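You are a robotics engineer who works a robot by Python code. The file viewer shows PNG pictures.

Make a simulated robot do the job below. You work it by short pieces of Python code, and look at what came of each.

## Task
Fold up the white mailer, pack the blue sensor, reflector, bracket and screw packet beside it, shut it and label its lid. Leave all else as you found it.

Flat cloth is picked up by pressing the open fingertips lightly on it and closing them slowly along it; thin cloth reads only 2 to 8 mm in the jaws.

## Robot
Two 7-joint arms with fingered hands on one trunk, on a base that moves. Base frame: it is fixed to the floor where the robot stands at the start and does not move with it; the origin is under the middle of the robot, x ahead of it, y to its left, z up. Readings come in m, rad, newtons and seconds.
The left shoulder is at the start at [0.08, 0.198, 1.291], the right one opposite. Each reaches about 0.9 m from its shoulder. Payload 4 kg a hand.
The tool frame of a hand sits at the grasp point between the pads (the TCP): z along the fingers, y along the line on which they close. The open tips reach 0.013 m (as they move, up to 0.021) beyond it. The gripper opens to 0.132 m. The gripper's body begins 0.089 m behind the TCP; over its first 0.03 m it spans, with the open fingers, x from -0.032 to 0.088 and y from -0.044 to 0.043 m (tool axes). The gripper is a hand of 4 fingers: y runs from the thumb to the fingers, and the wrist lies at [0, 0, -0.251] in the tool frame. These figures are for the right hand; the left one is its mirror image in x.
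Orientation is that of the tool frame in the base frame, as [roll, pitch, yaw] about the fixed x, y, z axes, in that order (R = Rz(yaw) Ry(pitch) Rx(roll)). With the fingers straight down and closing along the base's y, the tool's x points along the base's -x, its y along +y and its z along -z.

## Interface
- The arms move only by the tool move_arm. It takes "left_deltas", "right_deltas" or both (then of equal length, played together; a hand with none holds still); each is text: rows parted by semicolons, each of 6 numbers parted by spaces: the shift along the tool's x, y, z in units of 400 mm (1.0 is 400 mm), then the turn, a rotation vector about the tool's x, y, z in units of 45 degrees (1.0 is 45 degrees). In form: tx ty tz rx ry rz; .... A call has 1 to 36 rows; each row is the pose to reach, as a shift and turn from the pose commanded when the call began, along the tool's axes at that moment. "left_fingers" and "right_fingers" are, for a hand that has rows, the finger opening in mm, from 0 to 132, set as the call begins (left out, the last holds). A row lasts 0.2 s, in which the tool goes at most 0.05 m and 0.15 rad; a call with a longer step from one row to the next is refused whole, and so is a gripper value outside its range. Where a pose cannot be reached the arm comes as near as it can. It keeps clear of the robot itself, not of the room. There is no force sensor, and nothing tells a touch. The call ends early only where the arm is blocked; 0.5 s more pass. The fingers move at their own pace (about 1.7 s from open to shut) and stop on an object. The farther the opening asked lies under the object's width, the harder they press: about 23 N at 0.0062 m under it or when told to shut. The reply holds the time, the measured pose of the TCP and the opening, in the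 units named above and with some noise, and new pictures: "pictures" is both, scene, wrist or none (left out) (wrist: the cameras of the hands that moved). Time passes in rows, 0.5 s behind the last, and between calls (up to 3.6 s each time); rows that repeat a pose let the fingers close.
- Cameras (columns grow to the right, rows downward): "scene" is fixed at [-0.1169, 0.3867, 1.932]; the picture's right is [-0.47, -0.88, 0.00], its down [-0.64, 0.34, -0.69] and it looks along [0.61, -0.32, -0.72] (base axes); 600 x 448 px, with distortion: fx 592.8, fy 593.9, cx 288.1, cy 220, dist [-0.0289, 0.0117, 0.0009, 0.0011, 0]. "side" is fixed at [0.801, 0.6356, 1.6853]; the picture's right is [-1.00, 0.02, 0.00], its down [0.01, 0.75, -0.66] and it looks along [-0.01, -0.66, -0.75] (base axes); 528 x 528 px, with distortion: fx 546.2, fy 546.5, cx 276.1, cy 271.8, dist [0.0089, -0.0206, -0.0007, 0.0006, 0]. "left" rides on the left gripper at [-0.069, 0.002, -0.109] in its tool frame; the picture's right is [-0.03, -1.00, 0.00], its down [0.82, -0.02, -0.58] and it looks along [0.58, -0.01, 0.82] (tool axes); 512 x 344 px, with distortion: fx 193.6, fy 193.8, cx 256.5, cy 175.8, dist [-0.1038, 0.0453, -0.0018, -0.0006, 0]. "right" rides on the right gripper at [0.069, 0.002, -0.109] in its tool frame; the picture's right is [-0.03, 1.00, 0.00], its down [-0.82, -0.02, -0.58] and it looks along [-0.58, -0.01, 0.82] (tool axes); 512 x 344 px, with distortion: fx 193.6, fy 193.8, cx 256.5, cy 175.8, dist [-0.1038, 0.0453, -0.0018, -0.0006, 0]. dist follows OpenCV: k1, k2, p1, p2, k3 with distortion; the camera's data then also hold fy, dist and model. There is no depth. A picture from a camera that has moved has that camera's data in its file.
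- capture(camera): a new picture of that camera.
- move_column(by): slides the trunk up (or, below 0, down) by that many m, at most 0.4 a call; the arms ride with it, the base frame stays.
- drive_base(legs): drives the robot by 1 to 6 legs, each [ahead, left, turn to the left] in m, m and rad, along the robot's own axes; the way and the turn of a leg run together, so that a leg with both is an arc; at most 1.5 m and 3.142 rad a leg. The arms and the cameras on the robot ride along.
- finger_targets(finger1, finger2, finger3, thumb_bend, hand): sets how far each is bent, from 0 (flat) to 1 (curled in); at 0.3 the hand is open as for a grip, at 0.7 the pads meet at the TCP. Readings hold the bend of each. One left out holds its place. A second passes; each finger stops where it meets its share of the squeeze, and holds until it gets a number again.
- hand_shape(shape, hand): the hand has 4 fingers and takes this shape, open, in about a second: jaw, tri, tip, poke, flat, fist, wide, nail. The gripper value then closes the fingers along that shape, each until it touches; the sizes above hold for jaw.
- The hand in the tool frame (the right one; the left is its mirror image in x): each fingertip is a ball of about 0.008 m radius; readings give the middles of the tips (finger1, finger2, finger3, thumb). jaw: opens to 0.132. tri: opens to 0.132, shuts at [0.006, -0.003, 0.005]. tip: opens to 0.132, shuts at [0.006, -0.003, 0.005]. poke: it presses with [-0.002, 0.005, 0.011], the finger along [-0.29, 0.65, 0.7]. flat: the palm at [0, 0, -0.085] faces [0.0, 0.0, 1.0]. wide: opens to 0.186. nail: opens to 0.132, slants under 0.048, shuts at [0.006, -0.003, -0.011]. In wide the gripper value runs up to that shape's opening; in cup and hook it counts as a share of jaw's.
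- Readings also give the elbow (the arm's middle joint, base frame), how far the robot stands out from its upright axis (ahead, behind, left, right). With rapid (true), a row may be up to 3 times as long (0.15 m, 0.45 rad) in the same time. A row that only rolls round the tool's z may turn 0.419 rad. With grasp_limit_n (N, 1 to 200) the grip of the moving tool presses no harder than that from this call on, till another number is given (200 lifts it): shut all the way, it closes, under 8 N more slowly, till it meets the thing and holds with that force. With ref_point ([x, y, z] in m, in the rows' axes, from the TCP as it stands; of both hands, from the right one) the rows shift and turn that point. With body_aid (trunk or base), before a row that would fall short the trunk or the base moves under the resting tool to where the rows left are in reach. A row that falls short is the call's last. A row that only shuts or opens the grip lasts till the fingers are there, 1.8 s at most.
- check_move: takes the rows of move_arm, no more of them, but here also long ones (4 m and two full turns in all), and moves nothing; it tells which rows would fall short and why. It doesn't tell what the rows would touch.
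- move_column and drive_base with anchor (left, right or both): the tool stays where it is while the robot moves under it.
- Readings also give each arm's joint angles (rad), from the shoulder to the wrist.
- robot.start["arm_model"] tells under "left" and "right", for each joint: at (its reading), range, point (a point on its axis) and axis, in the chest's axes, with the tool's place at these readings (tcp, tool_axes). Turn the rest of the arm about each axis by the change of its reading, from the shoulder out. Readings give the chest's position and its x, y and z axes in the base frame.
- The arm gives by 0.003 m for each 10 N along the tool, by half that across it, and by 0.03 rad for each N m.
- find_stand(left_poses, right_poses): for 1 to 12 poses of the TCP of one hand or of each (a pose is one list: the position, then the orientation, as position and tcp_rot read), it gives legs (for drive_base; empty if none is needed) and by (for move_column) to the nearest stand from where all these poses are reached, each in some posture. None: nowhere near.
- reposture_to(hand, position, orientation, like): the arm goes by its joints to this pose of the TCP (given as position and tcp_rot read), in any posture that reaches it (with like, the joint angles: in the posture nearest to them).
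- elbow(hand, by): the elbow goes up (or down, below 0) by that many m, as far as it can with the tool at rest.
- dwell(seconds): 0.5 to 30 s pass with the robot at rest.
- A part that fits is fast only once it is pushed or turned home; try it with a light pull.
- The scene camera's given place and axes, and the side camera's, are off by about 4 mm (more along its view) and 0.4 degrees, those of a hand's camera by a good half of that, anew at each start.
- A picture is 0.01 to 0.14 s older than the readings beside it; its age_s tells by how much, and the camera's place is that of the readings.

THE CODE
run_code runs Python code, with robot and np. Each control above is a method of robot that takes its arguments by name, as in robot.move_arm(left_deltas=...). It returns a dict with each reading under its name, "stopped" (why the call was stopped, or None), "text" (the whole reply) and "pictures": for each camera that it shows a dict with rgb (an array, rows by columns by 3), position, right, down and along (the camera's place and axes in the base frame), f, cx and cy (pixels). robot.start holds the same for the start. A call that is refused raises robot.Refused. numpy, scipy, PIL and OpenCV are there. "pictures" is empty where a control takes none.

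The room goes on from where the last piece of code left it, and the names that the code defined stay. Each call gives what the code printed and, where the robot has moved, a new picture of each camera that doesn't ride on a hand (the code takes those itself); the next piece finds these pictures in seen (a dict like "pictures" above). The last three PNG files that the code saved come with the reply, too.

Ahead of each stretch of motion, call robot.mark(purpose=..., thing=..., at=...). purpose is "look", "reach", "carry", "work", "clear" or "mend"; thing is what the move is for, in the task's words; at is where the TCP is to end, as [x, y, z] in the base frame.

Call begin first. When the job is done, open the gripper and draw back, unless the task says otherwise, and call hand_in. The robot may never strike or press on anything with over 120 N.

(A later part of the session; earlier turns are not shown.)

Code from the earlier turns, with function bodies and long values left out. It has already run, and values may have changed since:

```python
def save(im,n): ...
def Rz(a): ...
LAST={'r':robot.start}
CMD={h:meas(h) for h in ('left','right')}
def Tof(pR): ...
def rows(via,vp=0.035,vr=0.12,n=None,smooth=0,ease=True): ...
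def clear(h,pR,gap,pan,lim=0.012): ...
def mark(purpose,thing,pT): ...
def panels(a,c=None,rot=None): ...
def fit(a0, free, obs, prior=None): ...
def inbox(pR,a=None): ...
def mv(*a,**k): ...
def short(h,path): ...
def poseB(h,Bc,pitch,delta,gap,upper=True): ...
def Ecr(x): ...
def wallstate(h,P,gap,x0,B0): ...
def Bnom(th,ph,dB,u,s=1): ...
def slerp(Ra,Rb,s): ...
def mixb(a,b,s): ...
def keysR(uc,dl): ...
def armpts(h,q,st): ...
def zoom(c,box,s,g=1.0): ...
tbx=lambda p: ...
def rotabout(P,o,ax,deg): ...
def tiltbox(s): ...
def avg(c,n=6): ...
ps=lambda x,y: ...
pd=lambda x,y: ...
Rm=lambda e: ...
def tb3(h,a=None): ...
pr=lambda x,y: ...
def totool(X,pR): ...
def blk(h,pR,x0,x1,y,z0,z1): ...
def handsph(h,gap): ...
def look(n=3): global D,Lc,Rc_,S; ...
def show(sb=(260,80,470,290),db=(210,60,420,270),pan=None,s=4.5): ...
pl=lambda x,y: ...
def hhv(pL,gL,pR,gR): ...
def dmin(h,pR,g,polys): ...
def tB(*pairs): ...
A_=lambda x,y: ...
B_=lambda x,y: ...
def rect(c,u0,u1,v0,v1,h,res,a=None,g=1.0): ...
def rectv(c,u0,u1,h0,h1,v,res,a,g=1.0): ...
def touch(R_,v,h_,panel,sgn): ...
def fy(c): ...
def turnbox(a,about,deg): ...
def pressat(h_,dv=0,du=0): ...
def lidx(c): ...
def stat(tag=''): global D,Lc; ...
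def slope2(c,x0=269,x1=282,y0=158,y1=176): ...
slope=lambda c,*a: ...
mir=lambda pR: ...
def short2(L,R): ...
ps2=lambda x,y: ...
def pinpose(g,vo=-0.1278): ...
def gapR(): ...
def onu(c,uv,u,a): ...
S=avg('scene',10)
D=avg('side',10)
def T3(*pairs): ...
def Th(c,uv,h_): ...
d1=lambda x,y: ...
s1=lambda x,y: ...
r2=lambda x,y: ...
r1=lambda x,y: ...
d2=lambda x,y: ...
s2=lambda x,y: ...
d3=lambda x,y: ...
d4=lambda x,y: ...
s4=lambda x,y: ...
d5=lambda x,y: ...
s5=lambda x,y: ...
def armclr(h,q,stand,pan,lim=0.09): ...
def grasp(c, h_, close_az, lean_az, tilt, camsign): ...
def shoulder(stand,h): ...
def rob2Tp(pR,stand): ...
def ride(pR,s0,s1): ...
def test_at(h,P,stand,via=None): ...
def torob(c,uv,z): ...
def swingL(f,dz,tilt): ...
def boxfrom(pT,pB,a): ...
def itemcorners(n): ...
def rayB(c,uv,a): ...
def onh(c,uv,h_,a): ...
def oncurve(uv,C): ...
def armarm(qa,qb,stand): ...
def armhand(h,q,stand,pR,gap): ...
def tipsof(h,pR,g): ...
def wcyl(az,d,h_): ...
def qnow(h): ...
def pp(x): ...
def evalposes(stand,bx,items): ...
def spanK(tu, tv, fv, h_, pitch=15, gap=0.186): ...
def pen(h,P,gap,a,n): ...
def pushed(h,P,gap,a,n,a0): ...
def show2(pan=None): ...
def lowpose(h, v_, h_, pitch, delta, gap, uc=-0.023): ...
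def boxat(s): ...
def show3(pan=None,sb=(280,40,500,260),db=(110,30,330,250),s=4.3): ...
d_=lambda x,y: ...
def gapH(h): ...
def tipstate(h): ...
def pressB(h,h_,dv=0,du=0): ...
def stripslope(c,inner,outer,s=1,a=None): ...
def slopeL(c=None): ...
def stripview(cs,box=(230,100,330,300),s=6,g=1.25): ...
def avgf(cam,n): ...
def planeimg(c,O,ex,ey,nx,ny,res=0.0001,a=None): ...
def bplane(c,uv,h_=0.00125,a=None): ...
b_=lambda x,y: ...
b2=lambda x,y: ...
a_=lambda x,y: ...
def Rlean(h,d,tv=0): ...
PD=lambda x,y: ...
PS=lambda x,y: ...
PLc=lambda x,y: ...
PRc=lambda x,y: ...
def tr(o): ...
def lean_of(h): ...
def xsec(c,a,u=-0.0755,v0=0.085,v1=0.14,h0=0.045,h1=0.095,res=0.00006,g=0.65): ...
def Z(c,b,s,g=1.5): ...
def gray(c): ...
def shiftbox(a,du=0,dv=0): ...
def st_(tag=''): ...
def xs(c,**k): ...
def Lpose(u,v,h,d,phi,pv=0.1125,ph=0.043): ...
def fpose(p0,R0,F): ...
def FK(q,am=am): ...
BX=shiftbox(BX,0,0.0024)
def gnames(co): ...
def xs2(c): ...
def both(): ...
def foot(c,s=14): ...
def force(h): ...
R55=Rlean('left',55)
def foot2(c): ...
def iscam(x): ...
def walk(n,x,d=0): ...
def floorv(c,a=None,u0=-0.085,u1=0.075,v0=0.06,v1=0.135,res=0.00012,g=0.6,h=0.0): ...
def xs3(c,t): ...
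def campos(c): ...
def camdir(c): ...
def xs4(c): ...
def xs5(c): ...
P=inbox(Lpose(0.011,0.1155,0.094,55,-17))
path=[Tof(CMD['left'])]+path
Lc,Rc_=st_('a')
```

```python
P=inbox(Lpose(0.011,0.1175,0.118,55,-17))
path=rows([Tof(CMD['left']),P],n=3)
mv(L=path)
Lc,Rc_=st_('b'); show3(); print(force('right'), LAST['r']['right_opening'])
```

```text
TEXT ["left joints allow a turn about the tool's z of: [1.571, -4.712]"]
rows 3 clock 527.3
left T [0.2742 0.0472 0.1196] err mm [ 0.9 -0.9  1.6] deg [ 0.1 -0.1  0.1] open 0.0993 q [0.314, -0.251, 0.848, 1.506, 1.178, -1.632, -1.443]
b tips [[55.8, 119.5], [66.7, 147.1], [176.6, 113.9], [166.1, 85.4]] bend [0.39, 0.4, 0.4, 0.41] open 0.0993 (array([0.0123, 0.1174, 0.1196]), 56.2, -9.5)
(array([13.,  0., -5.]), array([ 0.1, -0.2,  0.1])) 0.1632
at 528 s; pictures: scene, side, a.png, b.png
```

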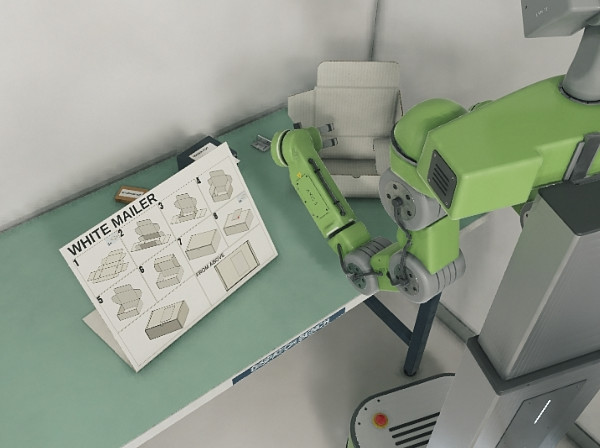

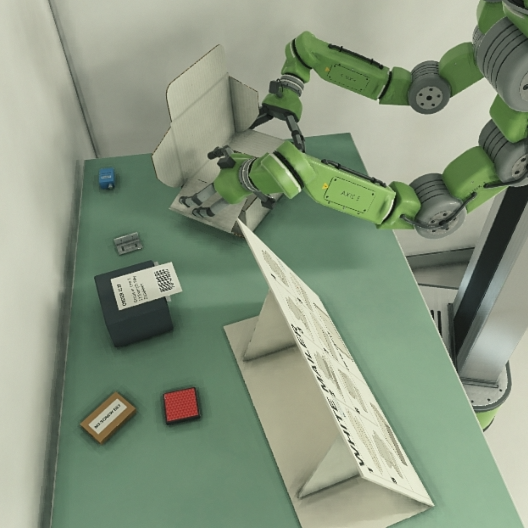

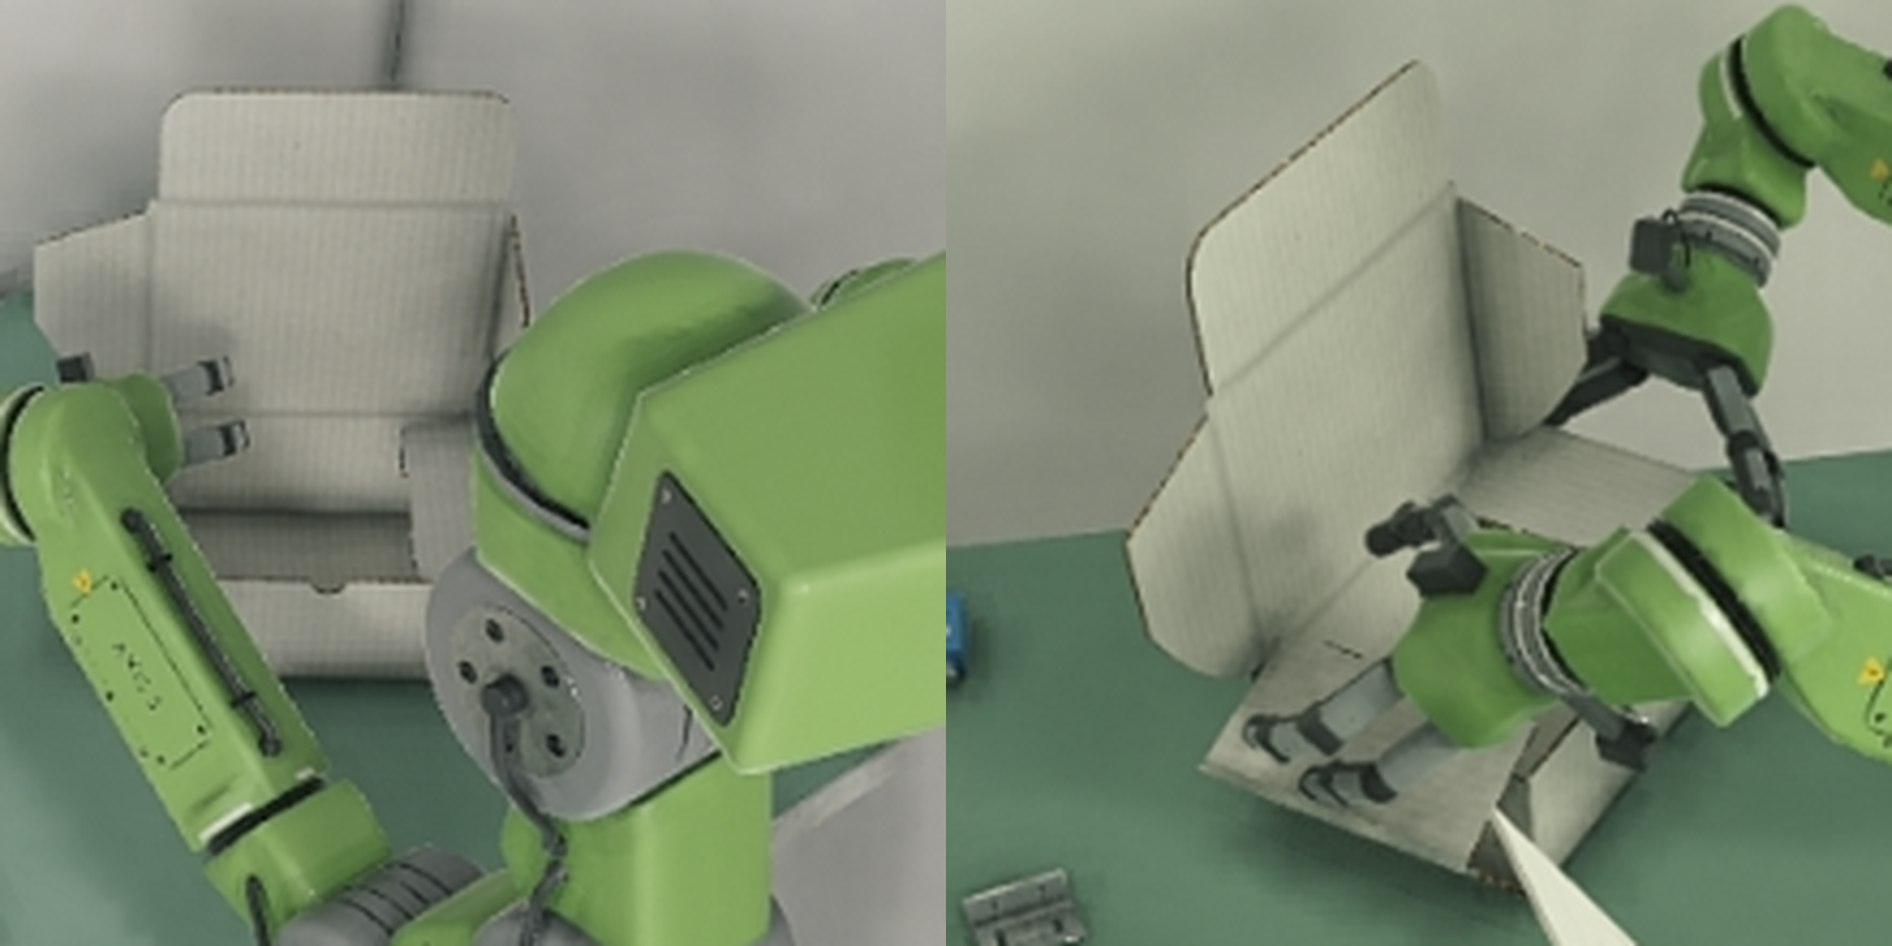

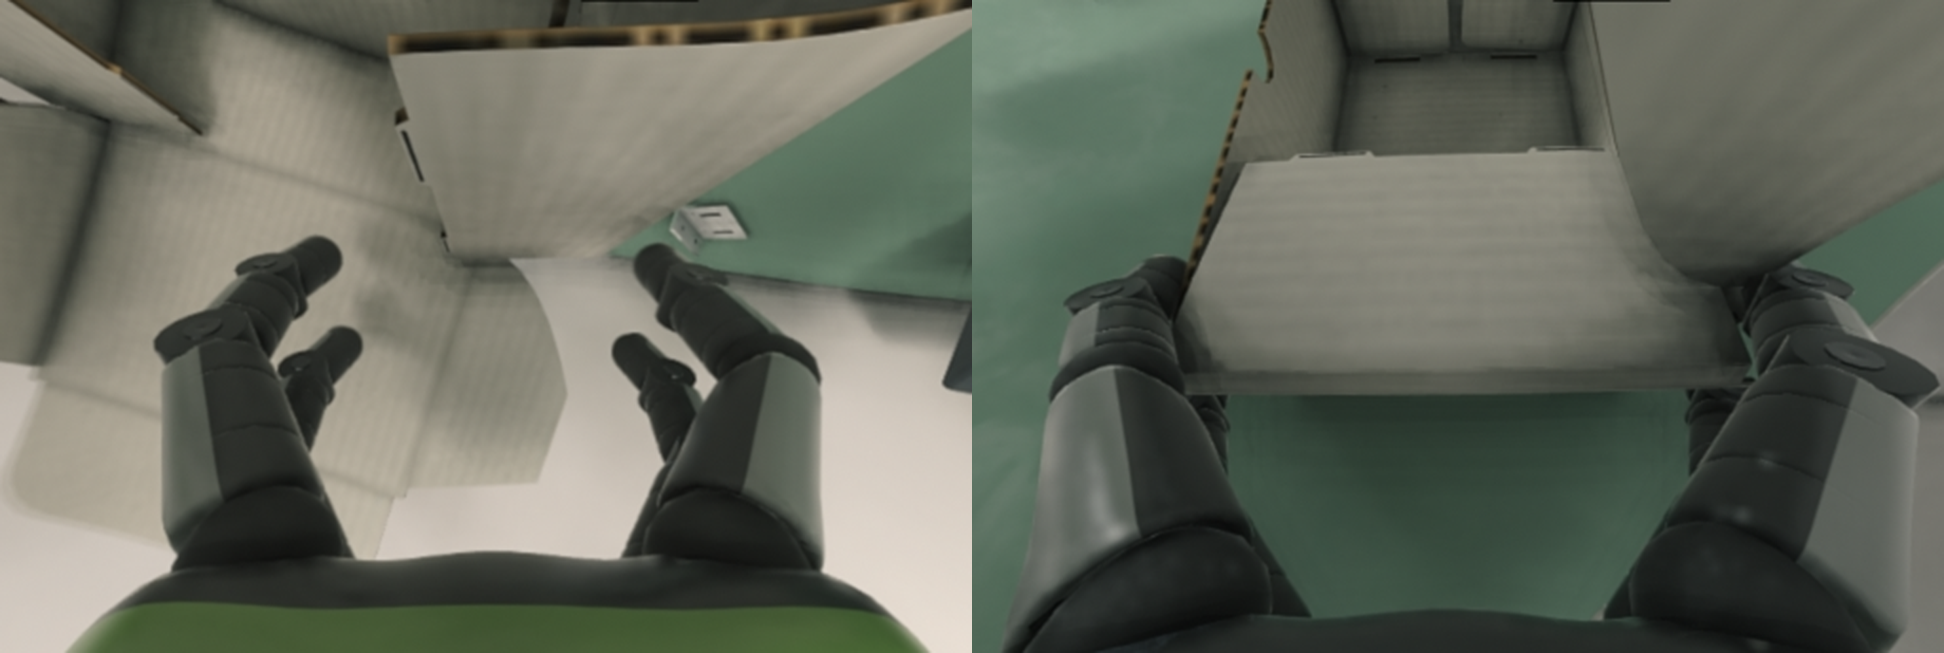

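```python
a0=dict(BX); a0.update(oL=48,iL=115)
obs=[(D,PD(1200,768),'iL',(0.075,0.204)),(D,PD(1466,870),'iL',(-0.075,0.204)),
 (Lc,PLc(392,45),'iL',(-0.071,0.282)),(Lc,PLc(450,262),'iL',(0.071,0.282)),(Lc,PLc(612,255),'iL',(0.075,0.204)),
 (Lc,PLc(800,128),'iL',(0.075,0.204),(-0.075,0.204)),(Lc,PLc(800,28),'iL',(-0.075,0.204),(-0.071,0.282)),
 (Rc_,PRc(1397,60.5),'base',(-0.04,0.1115,0.00125)),(Rc_,PRc(1514,57.5),'base',(0.04,0.1115,0.00125)),
 (Rc_,PRc(1340,110),'base',(-0.076,-0.1,0.00125),(-0.076,0.1,0.00125)),(Rc_,PRc(1572,110),'base',(0.076,-0.1,0.00125),(0.076,0.1,0.00125)),
 (S,PS(330,677),'base',(-0.0785,-0.1,0),(-0.0785,0.1,0)),(S,PS(400,581),'F',(-0.1565,-0.1),(-0.1565,0.1)),
 (Rc_,PRc(1225,160),'F',(-0.1565,-0.1),(-0.1565,0.1)),(S,PS(300,415),'B',(0.156,-0.1),(0.156,0.1)),
 (S,PS(147,200),'lid',(0.304,0.108)),(S,PS(513,205),'lid',(0.304,-0.108)),(D,PD(1211,398),'lid',(0.304,0.108)),(D,PD(1453,183),'lid',(0.304,-0.108))]
a1=fit(a0,['cu','cv','rot','oL','iL','F','B','lid'],obs)
show3(panels(a1))
print(a1['cu']-BX['cu'],a1['cv']-BX['cv'], Rz(-BX['rot'])@[a1['cu']-BX['cu'],a1['cv']-BX['cv'],0])
```

```text
{'cu': (0.1856, 0.0008), 'cv': (-0.0369, 0.001), 'rot': (-40.1248, 0.3577), 'oL': (47.5971, 0.7498), 'iL': (109.8361, 0.8495), 'F': (89.0946, 1.4737), 'B': (93.4021, 2.6358), 'lid': (-9.1957, 4.1897)} rms 0.94 max 2.92
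-0.004841964929322956 -0.001026324416342074 [-0.0031 -0.0039  0.    ]
at 528 s; pictures: a.png, b.png
```

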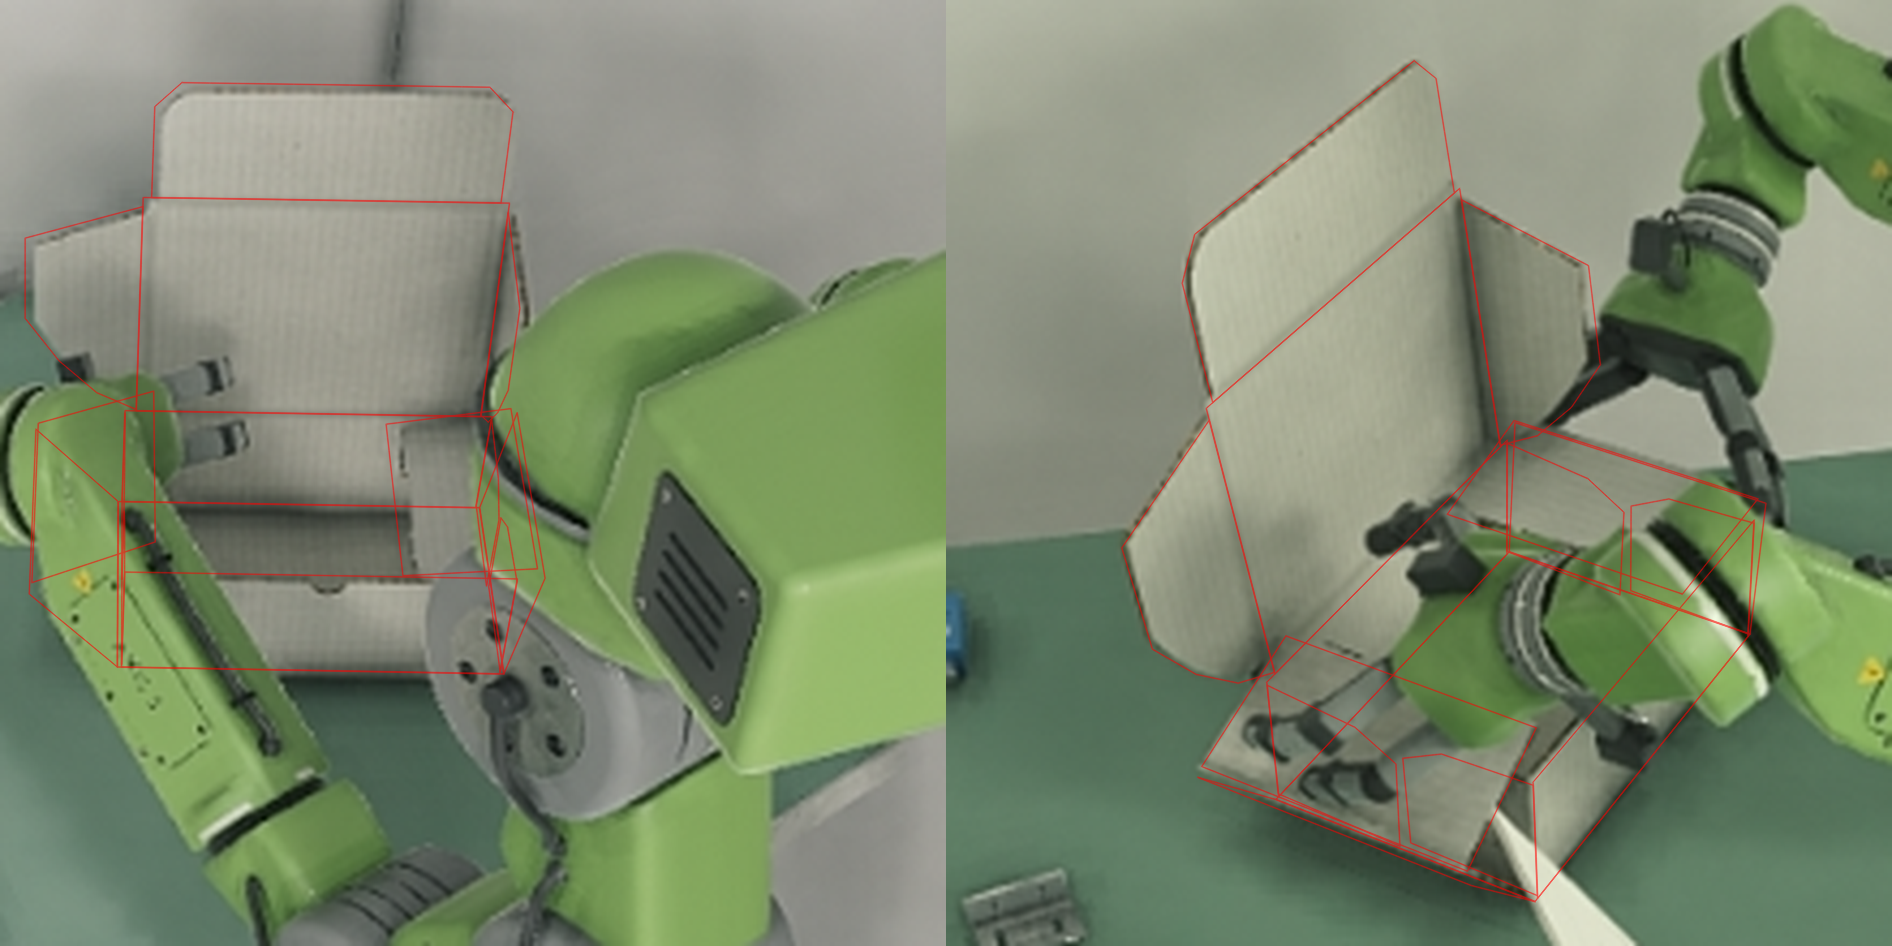

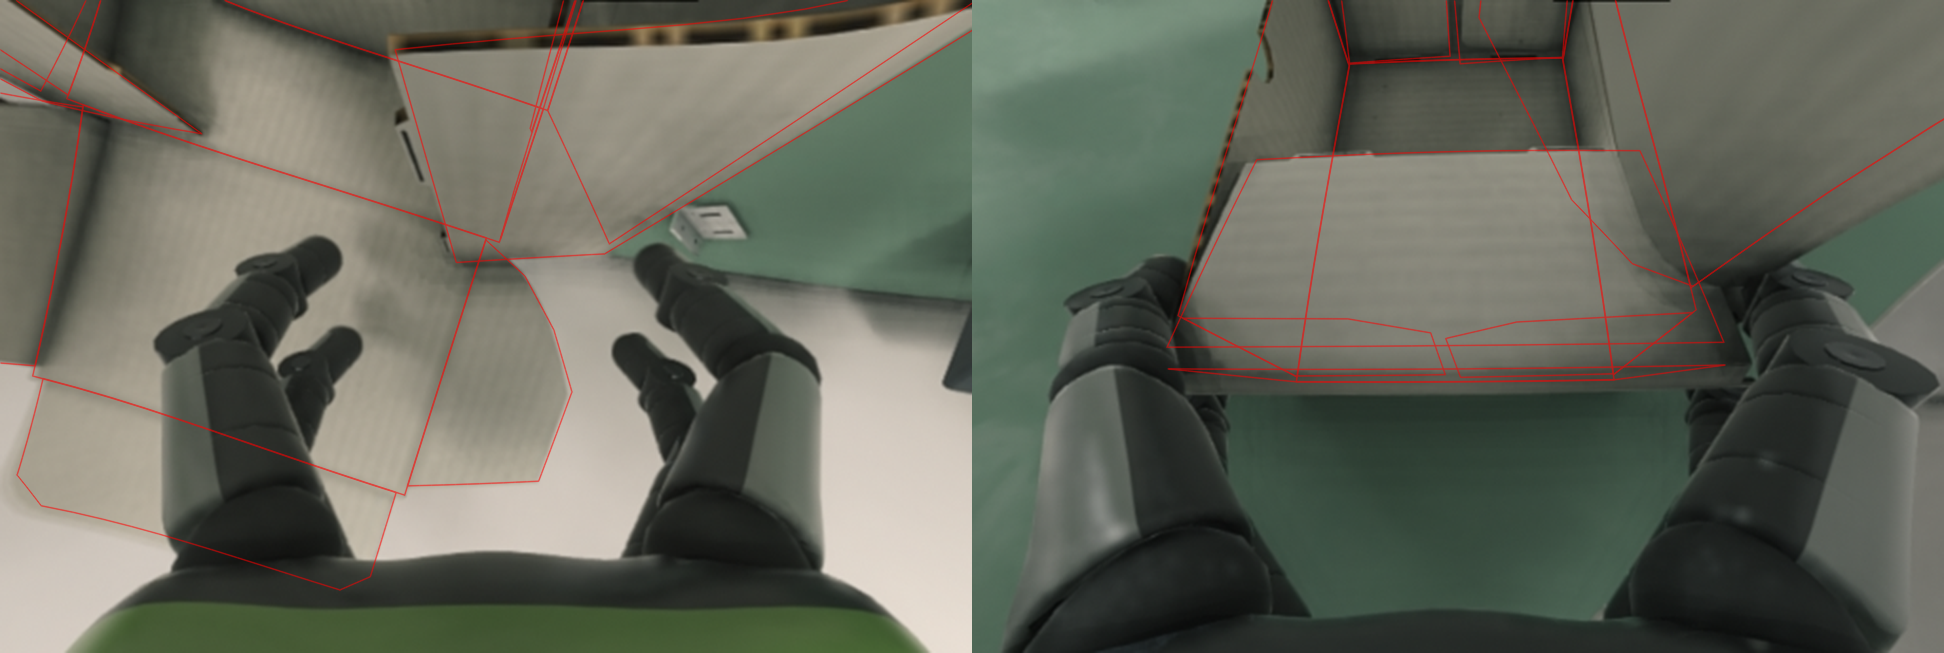

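```python
BXold=dict(BX); BX=dict(a1); BX.update(F=90,B=90,lid=-5)
def Lth(v,h,d,phi,y,u=0.003):
    R_=Lpose(0,0,0,d,phi)[1]
    return (np.array([u,v,h])-R_@np.array([-0.018,-y,0.005]),R_)
print(np.round(tb3('left')*1000,1), lean_of('left'))
pan=panels(BX)
y=0.064
via=[Lth(0.187,0.072,55,-21,y),Lth(0.192,0.055,55,-25,y),Lth(0.186,0.043,55,-25,y),Lth(0.1265+ (y-0.007)*np.cos(np.radians(25)),0.066-(y-0.007)*np.sin(np.radians(25)),55,-25,y)]
for P in via: print(np.round(P[0],4),clear('left',inbox(P),0.112,pan,0.012))
path=rows([Tof(CMD['left'])]+[inbox(P) for P in via],smooth=0.3)
print(len(path),short('left',path))
for P in path: print(clear('left',P,0.112,pan,0.006))
```

```text
[[  9.9  59.8 119.5]
 [ 29.1  71.  147.1]
 [ 26.8 180.9 113.9]
 [  6.4 170.1  85.4]] (array([0.0136, 0.1214, 0.1196]), 56.3, -8.8)
[0.0092 0.1336 0.1114] ['oL/tip 11', 'iL/tip 9']
[0.0092 0.1414 0.098 ] ['oL/tip 12']
[0.0092 0.1354 0.086 ] ['oL/fing 11']
[0.0092 0.1276 0.0849] ['oL/fing 3', 'iL/fing 5']
Traceback (most recent call last):
  File "code423", line 10, in <module>
    path=rows([Tof(CMD['left'])]+[inbox(P) for P in via],smooth=0.3)
  File "code9", line 24, in rows
    d=dense(via,smooth)
  File "code9", line 20, in dense
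    k=min(smooth,i,len(out)-1-i); P2[i]=Ps[i-k:i+k+1].mean(0); Q2[i]=Q[i-k:i+k+1].mean(0)
                                        ~~^^^^^^^^^^^
TypeError: slice indices must be integers or None or have an __index__ method
at 528 s; pictures: none, as the robot has not moved
```

```python
via[-1]=Lth(0.1795,0.0415,55,-25,y)
path=rows([Tof(CMD['left'])]+[inbox(P) for P in via],vp=0.018,smooth=3)
print(len(path),short('left',path))
for P in path: print(clear('left',P,0.112,pan,0.006))
mv(L=path,lf=112)
Lc,Rc_=st_('c'); show3(panels(BX))
```

```text
5 every row is in reach
[]
[]
[]
[]
['oL/fing 5', 'iL/fing 6']
TEXT ["left joints allow a turn about the tool's z of: [1.571, -4.887]"]
rows 5 clock 529.1
left T [0.2762 0.0544 0.0848] err mm [ 0.5 -1.4  0.3] deg [ 0.2 -0.2 -0. ] open 0.1122 q [0.379, -0.213, 0.787, 1.401, 1.316, -1.62, -1.496]
c tips [[63.7, 94.7], [74.8, 122.4], [190.6, 68.9], [179.0, 40.5]] bend [0.36, 0.36, 0.36, 0.36] open 0.1122 (array([0.0105, 0.1282, 0.0848]), 57.5, -13.9)
at 529 s; pictures: scene, side, a.png, b.png
```

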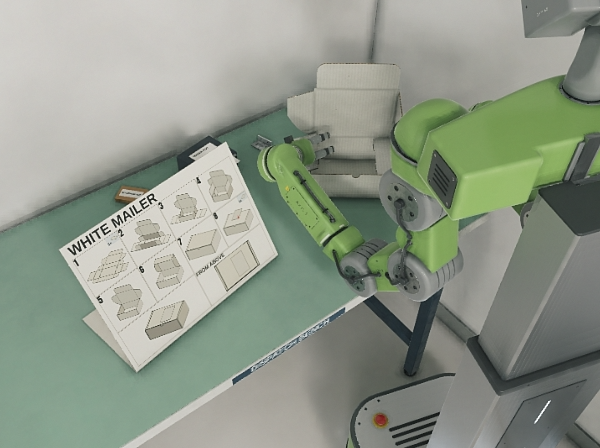

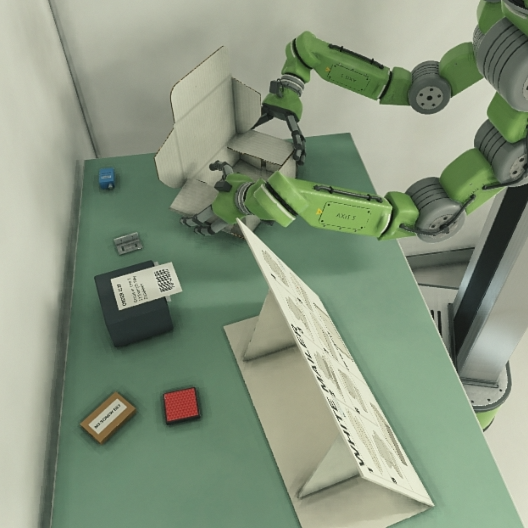

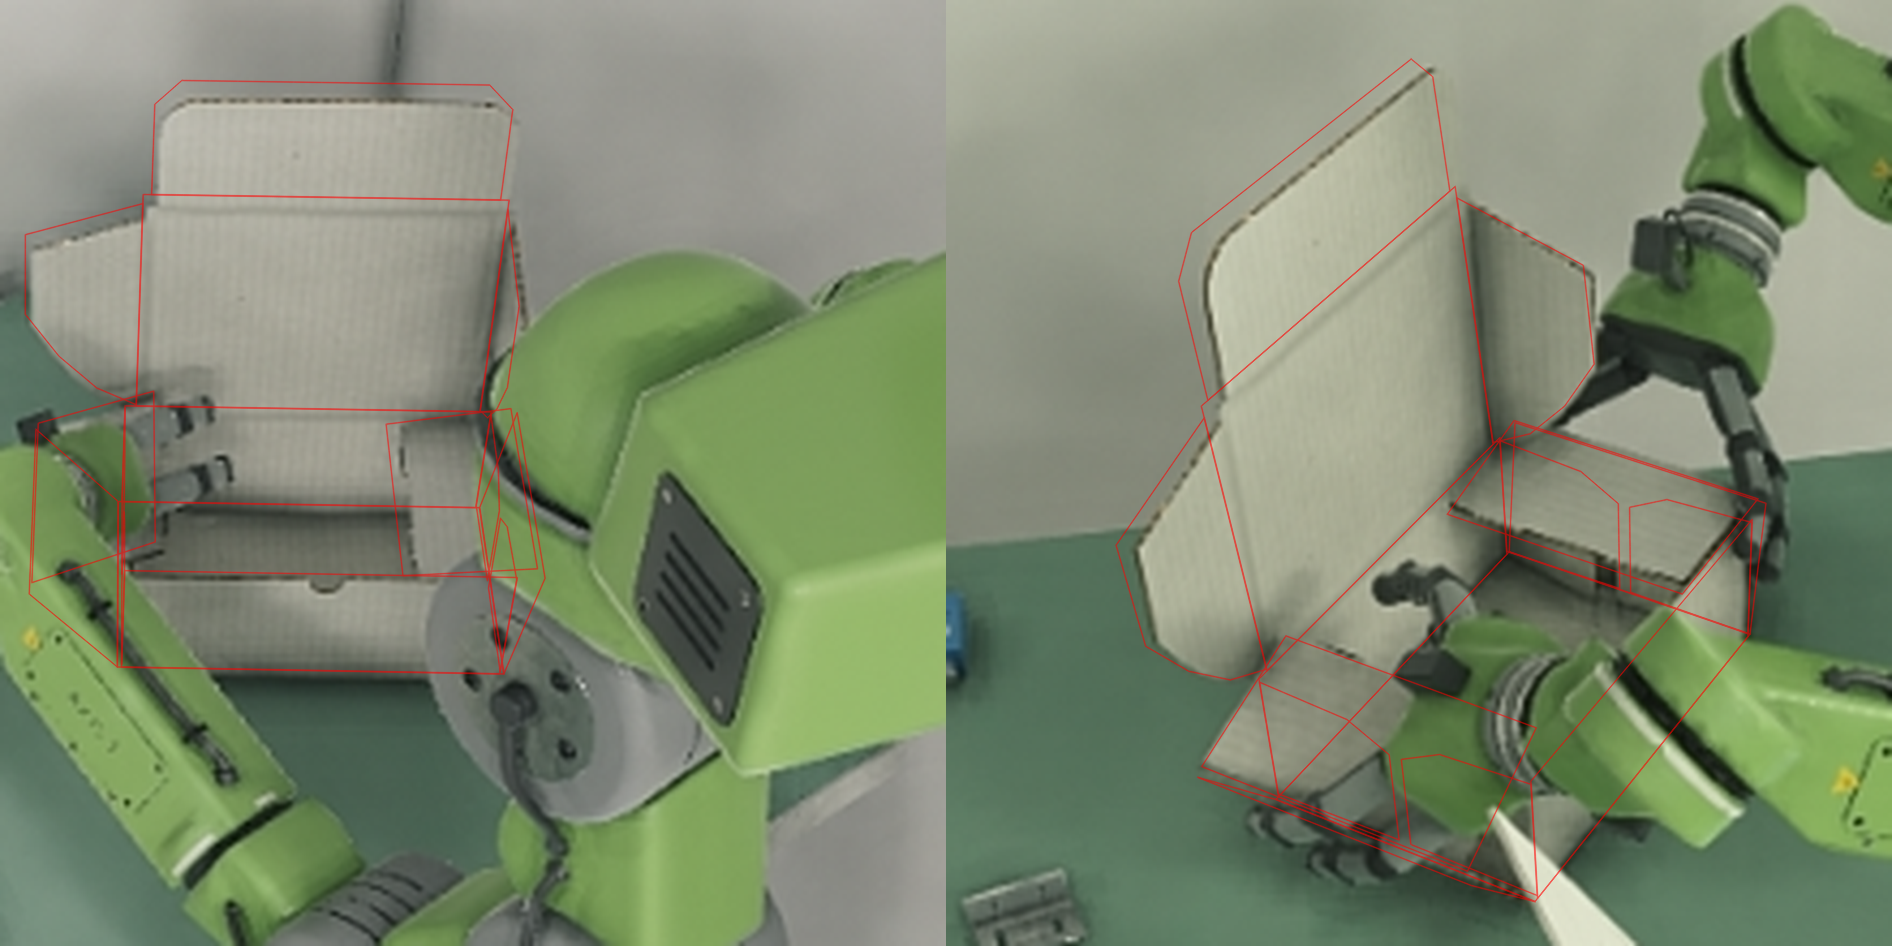

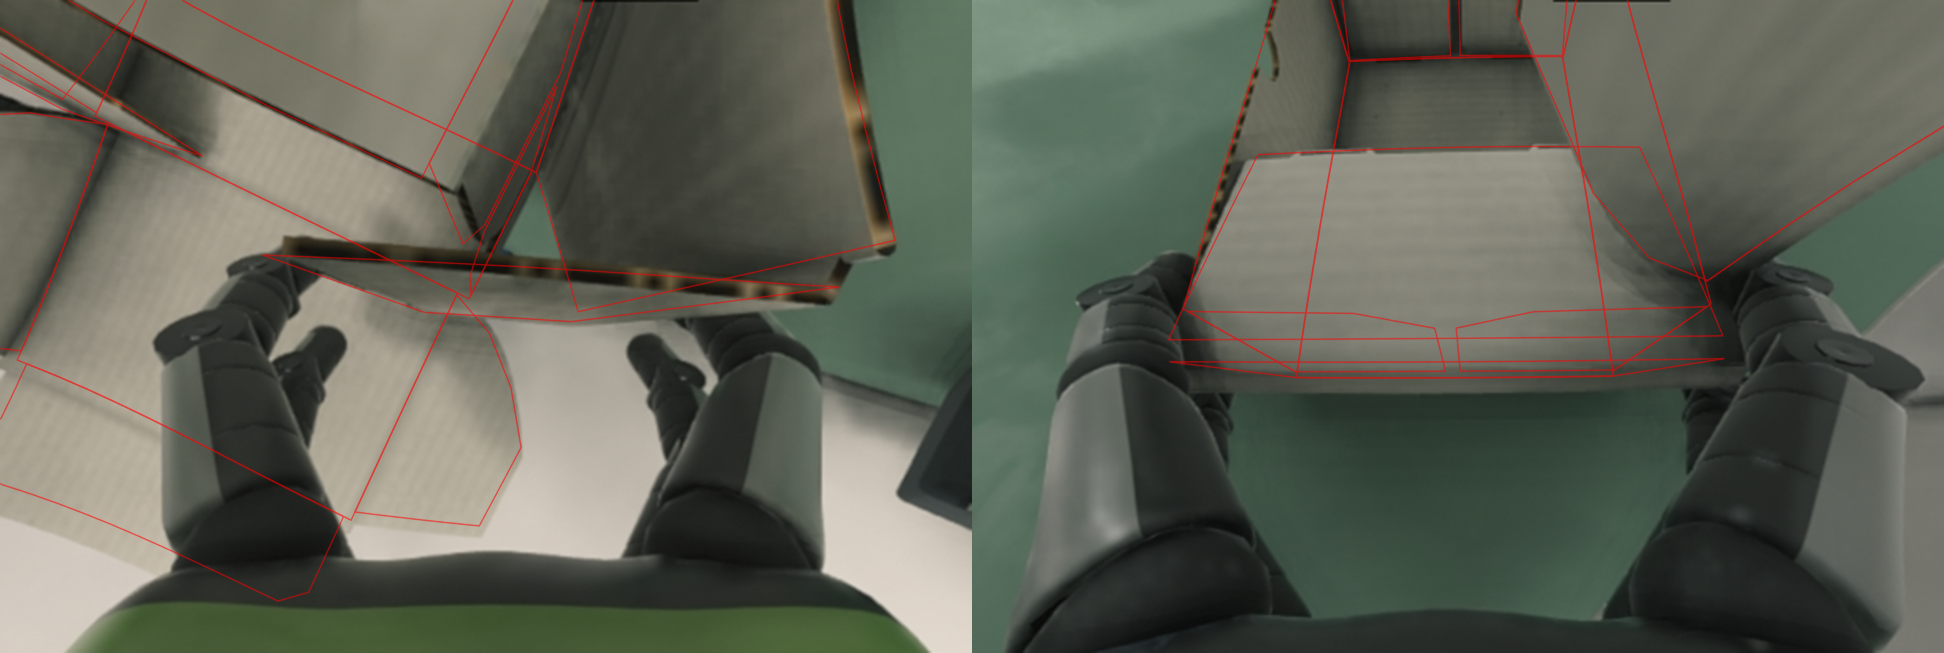

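```python
mark('work','white mailer: left side wall rolled over the ears',Tof(CMD['left'])[0])
LAST['r']=robot.finger_targets(thumb_bend=0.705,finger2=0.712,hand='left')
print(np.round(tb3('left')[:,1:]*1000,1).tolist(),LAST['r']['left_bend'],LAST['r']['clock'])
```

```text
[[66.2, 94.4], [118.4, 102.1], [193.1, 69.1], [125.0, 70.7]] [0.36, 0.62, 0.36, 0.73] 530.5
at 530 s; pictures: scene, side
```

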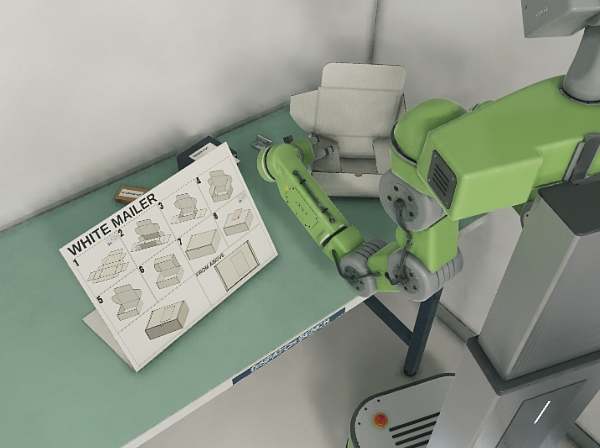

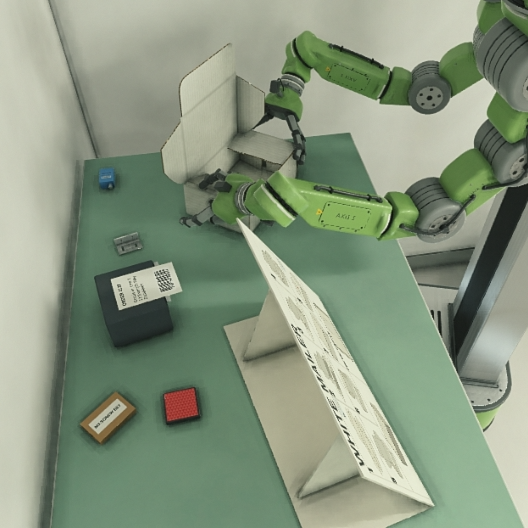

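```python
Lc,Rc_=st_('d'); show3()
```

```text
d tips [[66.2, 94.4], [118.4, 102.1], [193.1, 69.1], [125.0, 70.7]] bend [0.36, 0.62, 0.36, 0.73] open 0.0484 (array([0.0094, 0.1307, 0.0847]), 57.5, -13.8)
at 532 s; pictures: a.png, b.png
```

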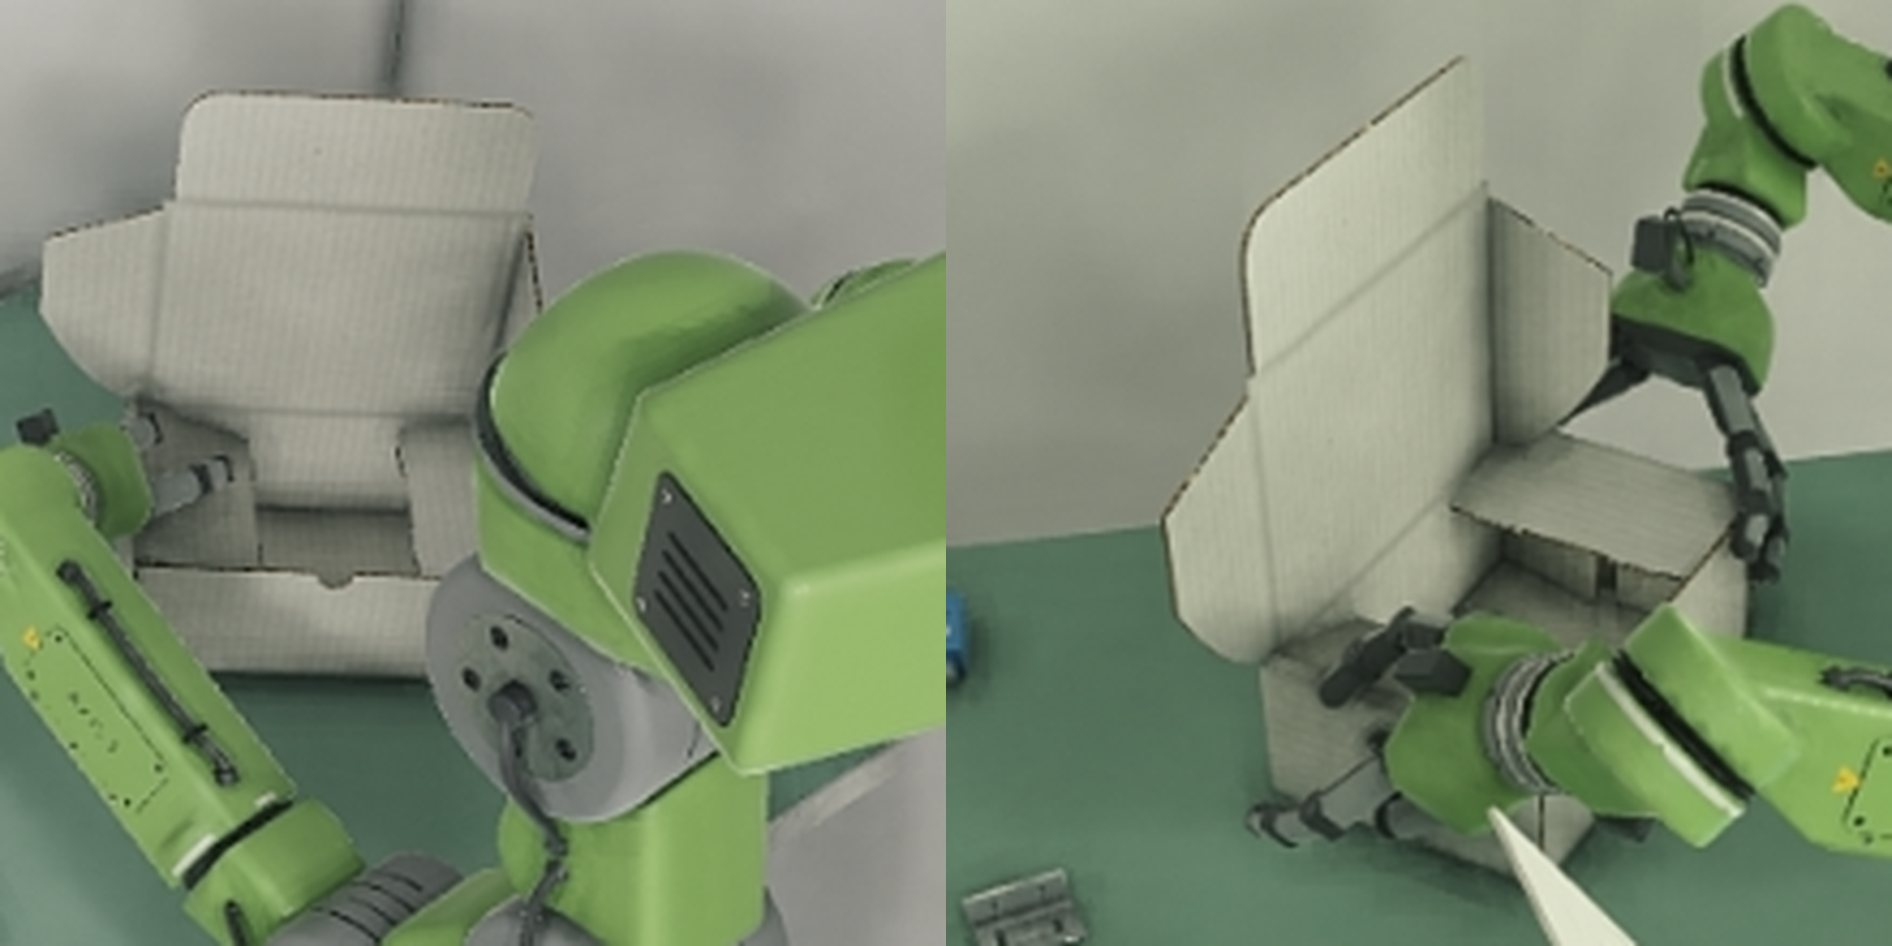

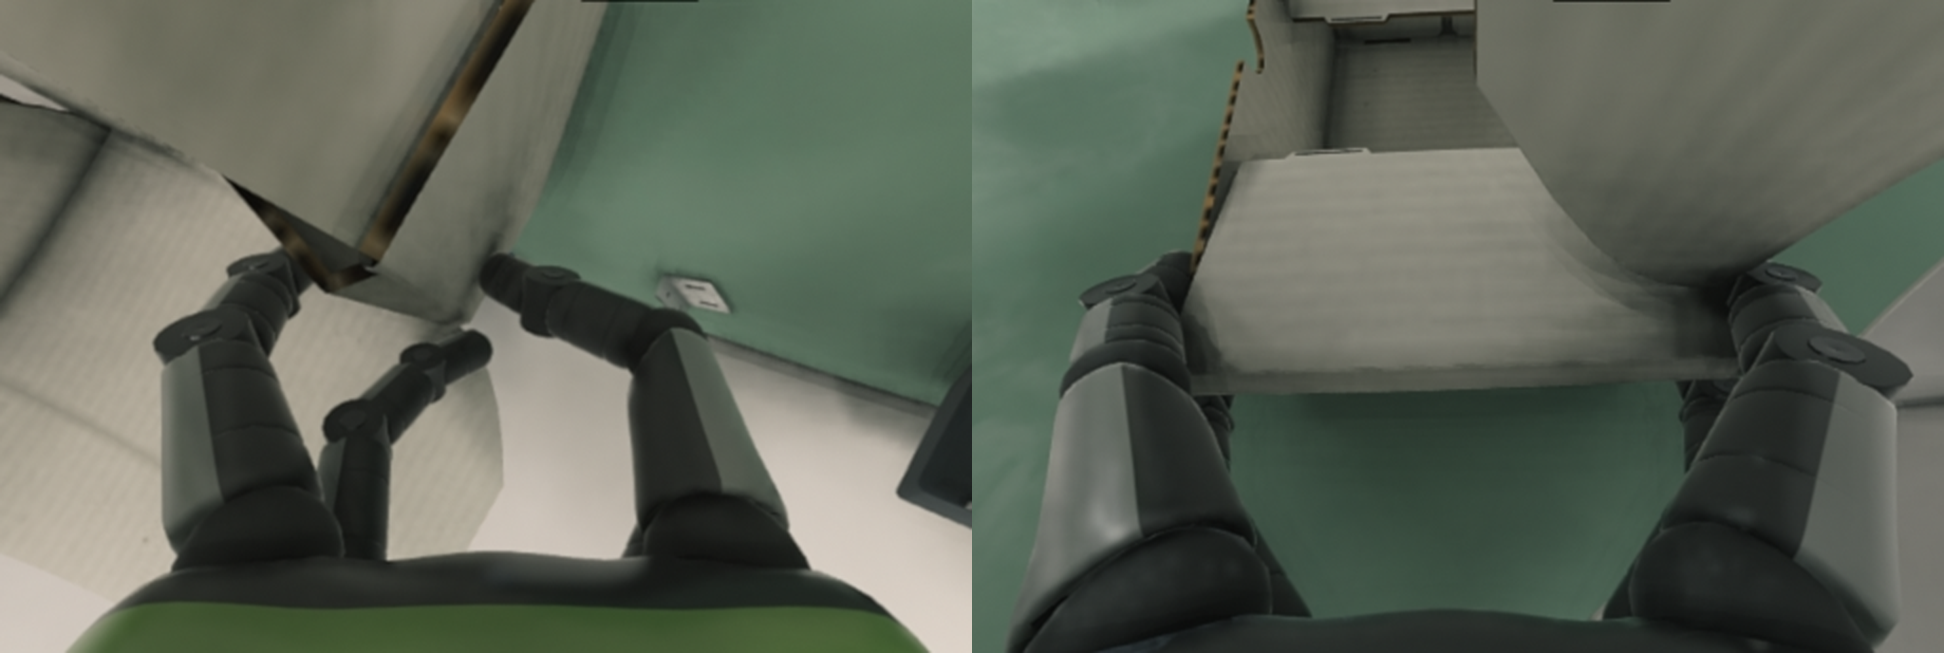

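```python
LAST['r']=robot.dwell(seconds=0.5)
Lc,Rc_=st_('e'); print(force('left'),force('right'),LAST['r']['right_opening'],campos(Lc))
def xs6(c): return xsec(c,BX,u=-0.072,v0=0.085,v1=0.145,h0=0.06,h1=0.105,res=0.00007)
save(xs6(Lc),'c.png')
```

```text
e tips [[64.0, 95.7], [128.0, 100.4], [190.9, 70.1], [125.1, 72.7]] bend [0.36, 0.71, 0.36, 0.69] open 0.0516 (array([0.011 , 0.1285, 0.0859]), 57.6, -13.7)
(array([ -9.,   2., -11.]), array([-0.4,  0. , -0.2])) (array([23.,  4., -3.]), array([-0. , -0.1,  0.1])) 0.1629 [-120.3  129.5   92. ]
at 533 s; pictures: scene, side, c.png
```

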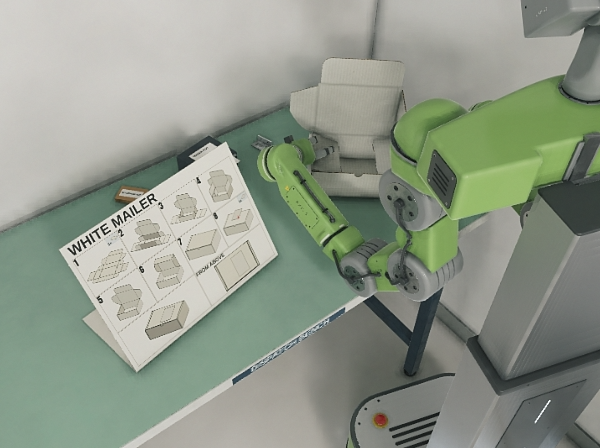

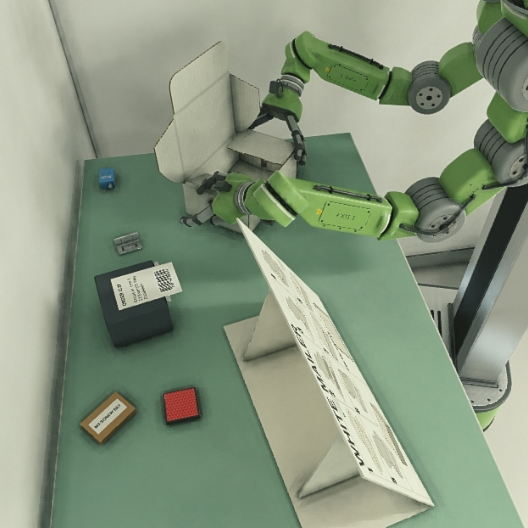

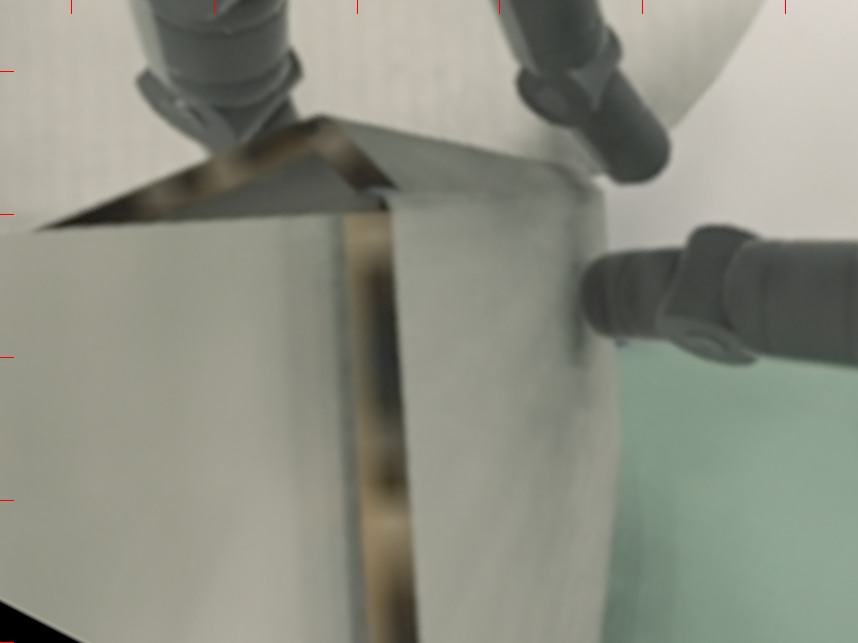

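```python
via=[Lth(0.1262,0.0645,55,-17,0.008),Lth(0.1255,0.0645,55,-8,0.008),Lth(0.125,0.0660,55,0,0.008)]
print([np.round(P[0],4) for P in via])
path=rows([Tof(CMD['left'])]+[inbox(P) for P in via],vr=0.1,smooth=2)
print(len(path),short('left',path))
mv(L=path)
Lc,Rc_=st_('f'); print(force('left'),force('right'),LAST['r']['right_opening'],campos(Lc))
save(xs6(Lc),'c.png'); show3()
```

```text
[array([0.0092, 0.1237, 0.0837]), array([0.0092, 0.12  , 0.0831]), array([0.0092, 0.117 , 0.0836])]
6 every row is in reach
TEXT ["left joints allow a turn about the tool's z of: [1.396, -4.887]"]
rows 6 clock 534.4
left T [0.2684 0.0463 0.0842] err mm [ 0.4 -0.4  0.6] deg [ 0.2  0.2 -0.1] open 0.0529 q [0.22, -0.323, 0.764, 1.614, 0.901, -1.449, -1.684]
f tips [[53.8, 66.6], [105.7, 95.8], [180.3, 95.8], [122.0, 70.5]] bend [0.36, 0.69, 0.36, 0.69] open 0.0529 (array([0.0098, 0.117 , 0.0842]), 54.8, -0.0)
(array([-3.,  0., -4.]), array([-0. , -0.2,  0.1])) (array([15.,  7.,  1.]), array([-0.1, -0.3,  0.1])) 0.1637 [-119.9  115.5   91.5]
at 535 s; pictures: scene, side, c.png, a.png, b.png
```

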